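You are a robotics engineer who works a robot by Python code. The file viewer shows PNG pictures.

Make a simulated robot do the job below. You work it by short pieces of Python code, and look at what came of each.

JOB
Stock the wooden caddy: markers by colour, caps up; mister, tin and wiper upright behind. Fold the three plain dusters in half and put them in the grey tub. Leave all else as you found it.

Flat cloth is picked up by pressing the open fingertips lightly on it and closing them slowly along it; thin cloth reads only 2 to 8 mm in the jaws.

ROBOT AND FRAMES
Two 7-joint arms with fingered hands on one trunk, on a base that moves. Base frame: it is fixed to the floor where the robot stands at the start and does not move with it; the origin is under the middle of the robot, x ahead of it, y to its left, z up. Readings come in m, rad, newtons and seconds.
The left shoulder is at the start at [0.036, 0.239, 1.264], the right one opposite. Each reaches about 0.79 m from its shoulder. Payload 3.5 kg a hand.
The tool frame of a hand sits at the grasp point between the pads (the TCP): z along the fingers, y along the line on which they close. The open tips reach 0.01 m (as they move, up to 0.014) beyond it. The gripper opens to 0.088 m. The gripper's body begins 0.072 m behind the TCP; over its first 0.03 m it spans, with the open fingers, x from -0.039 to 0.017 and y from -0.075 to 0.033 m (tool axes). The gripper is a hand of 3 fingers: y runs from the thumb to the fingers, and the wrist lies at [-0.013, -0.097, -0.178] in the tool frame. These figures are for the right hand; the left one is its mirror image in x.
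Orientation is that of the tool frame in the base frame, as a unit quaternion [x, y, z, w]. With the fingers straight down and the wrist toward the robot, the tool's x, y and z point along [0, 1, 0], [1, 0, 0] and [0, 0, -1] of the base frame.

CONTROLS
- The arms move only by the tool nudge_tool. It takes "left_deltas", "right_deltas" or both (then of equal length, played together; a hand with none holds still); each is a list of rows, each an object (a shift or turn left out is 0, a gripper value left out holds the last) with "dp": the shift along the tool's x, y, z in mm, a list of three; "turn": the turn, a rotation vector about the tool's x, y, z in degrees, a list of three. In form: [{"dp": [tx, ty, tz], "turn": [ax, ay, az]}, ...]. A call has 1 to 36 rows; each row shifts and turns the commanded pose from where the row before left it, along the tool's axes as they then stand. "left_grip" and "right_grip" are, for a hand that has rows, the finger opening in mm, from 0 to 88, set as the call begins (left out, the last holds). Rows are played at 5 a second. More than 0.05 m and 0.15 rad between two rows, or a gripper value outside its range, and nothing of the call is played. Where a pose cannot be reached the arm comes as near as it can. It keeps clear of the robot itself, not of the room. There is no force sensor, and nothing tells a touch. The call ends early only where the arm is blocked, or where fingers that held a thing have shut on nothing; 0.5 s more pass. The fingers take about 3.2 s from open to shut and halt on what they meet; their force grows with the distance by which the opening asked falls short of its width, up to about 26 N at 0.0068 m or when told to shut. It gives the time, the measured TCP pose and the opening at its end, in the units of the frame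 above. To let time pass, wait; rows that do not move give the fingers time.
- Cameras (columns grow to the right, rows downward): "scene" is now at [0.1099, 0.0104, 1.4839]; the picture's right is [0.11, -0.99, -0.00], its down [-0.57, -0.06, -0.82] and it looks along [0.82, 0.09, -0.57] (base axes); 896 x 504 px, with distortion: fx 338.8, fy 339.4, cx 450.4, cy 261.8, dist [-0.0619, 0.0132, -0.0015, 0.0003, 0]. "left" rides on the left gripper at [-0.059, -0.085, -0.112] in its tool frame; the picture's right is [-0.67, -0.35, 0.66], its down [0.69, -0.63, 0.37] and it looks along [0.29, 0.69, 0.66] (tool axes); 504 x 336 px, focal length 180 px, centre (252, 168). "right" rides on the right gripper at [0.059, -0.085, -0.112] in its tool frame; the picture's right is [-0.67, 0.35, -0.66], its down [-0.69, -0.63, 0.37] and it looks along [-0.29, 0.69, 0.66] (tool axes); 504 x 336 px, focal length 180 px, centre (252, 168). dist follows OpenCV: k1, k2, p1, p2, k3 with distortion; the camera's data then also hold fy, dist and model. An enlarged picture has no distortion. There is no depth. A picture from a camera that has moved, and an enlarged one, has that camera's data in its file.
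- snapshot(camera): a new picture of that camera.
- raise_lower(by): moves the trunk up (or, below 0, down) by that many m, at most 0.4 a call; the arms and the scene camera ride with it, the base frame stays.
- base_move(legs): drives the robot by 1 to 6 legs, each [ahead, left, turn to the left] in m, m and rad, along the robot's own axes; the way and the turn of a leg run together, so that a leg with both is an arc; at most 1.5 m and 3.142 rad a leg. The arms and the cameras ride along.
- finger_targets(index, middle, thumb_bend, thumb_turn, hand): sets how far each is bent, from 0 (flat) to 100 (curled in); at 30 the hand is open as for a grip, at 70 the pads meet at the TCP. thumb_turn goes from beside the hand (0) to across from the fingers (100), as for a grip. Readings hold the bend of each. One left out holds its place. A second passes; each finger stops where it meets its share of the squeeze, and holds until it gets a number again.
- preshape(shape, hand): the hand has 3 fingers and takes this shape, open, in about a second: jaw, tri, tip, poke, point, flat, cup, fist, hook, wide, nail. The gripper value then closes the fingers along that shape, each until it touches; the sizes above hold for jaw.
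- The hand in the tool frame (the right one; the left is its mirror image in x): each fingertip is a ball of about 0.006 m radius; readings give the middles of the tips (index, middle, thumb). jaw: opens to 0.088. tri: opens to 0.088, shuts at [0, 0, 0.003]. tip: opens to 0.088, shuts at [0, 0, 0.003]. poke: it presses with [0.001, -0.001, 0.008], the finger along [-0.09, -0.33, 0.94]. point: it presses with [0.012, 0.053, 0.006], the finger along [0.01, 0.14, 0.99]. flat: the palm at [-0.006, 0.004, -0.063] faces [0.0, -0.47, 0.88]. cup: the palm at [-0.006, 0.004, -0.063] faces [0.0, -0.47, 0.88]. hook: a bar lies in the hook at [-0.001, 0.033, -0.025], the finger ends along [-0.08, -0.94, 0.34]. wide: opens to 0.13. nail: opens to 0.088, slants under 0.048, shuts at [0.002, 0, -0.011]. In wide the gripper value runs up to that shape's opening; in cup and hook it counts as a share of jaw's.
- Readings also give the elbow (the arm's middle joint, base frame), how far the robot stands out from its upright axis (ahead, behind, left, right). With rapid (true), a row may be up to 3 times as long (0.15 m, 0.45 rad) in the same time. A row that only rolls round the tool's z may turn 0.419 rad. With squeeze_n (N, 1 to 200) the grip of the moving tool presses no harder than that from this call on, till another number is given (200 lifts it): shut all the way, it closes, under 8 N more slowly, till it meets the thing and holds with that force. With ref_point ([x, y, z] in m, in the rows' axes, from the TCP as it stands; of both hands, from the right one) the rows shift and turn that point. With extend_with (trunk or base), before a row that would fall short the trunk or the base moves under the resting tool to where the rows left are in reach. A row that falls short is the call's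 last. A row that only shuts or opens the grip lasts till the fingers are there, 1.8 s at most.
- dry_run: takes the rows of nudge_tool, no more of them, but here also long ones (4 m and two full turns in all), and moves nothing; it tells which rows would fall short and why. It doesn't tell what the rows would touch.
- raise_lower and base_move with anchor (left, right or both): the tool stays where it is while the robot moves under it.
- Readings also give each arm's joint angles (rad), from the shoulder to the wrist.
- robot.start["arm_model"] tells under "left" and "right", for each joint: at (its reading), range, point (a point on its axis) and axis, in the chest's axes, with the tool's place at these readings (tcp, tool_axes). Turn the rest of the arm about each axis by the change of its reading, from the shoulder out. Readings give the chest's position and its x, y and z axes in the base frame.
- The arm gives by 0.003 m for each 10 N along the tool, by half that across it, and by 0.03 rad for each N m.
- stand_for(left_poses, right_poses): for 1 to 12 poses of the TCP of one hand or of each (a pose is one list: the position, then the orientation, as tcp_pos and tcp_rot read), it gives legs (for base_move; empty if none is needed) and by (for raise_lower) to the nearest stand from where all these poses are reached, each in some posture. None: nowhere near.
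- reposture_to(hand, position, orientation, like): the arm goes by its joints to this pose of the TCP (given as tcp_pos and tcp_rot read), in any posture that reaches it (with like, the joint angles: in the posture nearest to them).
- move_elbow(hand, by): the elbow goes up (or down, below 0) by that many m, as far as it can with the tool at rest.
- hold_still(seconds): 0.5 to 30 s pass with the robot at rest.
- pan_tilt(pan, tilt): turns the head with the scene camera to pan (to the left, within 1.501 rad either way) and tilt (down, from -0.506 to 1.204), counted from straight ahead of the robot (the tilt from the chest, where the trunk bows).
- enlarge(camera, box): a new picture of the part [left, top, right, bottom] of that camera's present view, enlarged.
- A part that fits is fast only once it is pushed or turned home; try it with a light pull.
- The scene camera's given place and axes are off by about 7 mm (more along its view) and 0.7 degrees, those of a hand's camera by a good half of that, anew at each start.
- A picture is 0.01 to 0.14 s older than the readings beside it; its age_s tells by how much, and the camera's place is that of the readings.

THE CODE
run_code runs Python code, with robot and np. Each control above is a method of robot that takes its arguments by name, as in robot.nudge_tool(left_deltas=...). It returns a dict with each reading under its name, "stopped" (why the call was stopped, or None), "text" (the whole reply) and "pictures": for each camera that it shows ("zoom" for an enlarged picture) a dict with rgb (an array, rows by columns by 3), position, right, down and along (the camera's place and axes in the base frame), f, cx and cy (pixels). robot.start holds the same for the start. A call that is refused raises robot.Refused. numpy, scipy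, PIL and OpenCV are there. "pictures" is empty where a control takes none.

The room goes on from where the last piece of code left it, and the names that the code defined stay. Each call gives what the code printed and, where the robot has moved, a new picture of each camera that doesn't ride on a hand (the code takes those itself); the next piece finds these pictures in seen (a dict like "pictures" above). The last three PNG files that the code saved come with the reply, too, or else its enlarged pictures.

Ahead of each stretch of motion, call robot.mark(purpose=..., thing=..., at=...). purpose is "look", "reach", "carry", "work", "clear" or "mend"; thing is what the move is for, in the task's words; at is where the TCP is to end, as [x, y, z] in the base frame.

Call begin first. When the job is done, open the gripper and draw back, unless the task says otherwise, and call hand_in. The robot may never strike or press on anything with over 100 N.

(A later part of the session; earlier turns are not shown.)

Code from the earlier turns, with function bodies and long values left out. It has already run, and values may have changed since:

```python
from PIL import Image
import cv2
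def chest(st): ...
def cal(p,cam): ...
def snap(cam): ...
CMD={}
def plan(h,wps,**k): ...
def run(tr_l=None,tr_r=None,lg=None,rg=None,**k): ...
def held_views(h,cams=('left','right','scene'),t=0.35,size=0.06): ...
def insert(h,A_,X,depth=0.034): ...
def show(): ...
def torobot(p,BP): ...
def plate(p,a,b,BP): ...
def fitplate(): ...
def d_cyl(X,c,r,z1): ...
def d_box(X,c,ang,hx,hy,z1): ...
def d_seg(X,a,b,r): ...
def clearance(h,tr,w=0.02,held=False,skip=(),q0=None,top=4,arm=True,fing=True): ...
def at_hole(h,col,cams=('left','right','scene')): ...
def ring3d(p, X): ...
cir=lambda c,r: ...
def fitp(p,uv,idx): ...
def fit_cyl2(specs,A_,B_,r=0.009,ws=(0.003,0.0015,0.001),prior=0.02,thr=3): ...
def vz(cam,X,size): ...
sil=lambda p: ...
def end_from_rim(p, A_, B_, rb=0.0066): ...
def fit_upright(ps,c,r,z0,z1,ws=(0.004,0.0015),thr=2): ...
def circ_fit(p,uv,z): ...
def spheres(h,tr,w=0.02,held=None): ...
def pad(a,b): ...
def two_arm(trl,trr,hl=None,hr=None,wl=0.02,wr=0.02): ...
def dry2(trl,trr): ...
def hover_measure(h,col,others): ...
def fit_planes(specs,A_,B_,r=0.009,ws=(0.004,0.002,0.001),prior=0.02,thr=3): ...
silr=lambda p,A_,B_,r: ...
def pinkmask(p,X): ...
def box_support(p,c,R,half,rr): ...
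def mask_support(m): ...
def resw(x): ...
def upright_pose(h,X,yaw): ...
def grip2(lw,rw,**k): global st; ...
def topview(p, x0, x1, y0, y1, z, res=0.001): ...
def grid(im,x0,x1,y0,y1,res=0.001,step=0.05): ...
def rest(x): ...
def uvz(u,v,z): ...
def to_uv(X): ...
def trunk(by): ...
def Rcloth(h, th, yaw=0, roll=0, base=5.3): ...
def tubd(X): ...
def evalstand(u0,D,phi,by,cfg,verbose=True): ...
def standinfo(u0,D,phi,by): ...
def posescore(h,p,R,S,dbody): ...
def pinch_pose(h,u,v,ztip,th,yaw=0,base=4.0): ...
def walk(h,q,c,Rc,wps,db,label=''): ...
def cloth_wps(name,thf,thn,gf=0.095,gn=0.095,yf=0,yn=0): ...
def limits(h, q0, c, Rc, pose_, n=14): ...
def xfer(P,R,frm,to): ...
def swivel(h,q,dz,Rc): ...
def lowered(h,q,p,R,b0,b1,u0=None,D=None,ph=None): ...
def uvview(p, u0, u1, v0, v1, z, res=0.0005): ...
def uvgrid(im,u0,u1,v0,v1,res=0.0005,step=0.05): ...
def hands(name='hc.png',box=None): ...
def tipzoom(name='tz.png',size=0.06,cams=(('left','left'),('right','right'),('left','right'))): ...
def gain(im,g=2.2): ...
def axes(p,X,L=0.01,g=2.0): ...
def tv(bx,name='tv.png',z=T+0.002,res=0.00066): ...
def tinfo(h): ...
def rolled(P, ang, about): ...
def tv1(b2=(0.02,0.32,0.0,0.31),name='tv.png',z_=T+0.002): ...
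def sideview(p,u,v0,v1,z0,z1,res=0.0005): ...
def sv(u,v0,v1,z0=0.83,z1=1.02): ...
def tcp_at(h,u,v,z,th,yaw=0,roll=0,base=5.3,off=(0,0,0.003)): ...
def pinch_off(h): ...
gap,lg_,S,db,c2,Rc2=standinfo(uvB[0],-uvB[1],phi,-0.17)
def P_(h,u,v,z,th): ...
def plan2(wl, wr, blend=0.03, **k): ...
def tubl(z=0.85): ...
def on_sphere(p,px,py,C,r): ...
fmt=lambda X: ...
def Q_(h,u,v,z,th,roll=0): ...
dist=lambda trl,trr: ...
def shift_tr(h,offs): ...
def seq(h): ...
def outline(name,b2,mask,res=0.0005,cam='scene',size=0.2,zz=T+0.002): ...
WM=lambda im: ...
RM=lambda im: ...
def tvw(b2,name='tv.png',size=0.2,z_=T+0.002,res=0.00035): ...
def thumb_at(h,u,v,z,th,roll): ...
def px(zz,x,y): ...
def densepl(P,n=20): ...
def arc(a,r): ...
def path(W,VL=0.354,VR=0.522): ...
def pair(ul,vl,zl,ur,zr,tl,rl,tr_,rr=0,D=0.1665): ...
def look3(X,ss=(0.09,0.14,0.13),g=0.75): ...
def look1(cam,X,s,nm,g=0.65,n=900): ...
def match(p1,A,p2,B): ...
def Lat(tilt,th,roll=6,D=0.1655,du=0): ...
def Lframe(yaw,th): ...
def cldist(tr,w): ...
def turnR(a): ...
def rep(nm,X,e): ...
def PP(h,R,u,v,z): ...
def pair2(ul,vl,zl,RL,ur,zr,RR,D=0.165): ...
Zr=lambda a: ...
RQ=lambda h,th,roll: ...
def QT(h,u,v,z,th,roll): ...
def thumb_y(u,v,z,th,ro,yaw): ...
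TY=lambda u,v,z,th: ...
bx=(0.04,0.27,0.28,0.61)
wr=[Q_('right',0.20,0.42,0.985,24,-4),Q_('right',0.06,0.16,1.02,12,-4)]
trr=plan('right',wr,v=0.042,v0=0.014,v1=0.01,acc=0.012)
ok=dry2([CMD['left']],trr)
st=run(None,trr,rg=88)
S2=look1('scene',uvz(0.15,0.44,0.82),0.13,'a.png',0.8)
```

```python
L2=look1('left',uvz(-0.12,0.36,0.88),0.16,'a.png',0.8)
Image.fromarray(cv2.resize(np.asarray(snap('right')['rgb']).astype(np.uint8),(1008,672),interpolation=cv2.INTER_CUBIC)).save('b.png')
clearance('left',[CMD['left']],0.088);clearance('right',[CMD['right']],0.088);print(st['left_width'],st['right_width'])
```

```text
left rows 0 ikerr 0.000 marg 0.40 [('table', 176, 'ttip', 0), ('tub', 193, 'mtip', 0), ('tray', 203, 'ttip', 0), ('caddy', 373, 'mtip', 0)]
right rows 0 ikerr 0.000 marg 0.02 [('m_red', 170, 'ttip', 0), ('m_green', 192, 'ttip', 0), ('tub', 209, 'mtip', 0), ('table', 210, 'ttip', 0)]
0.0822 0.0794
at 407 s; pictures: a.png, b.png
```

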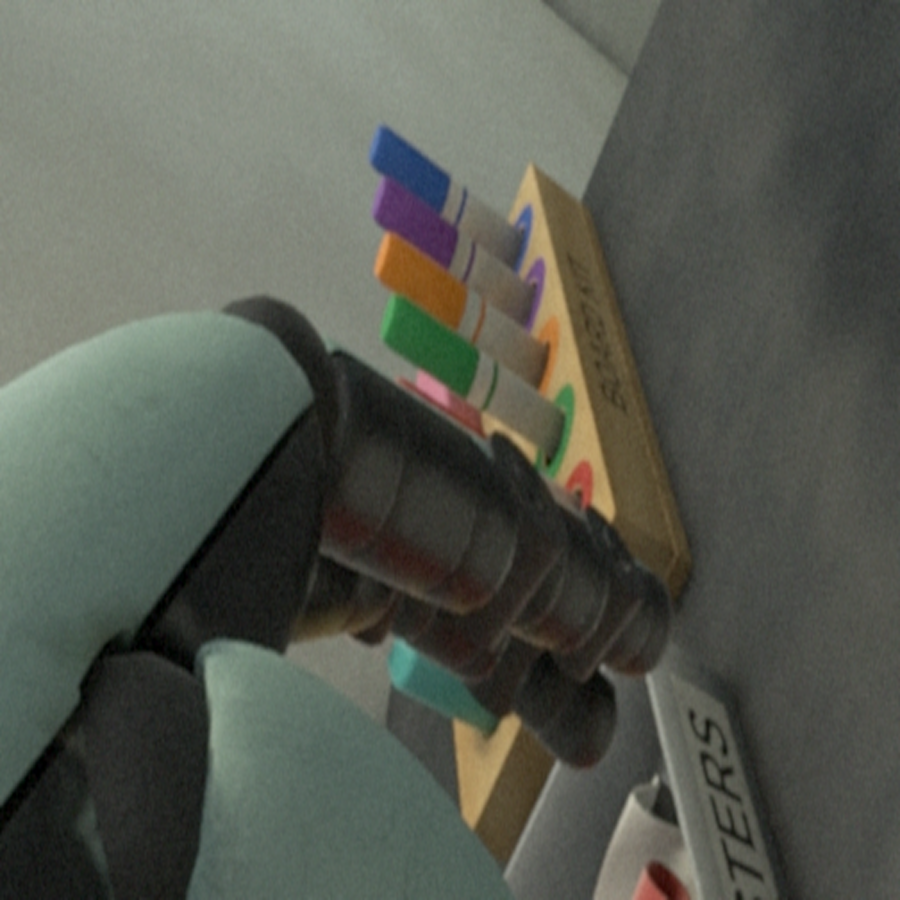

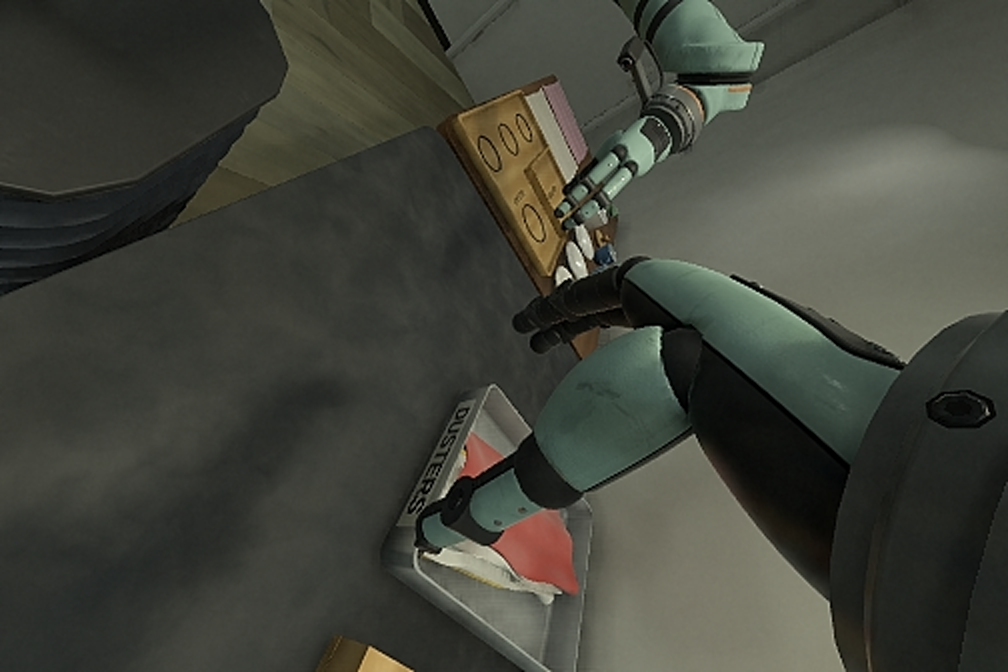

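Request:
hand_in()

```text
Handed in.
```

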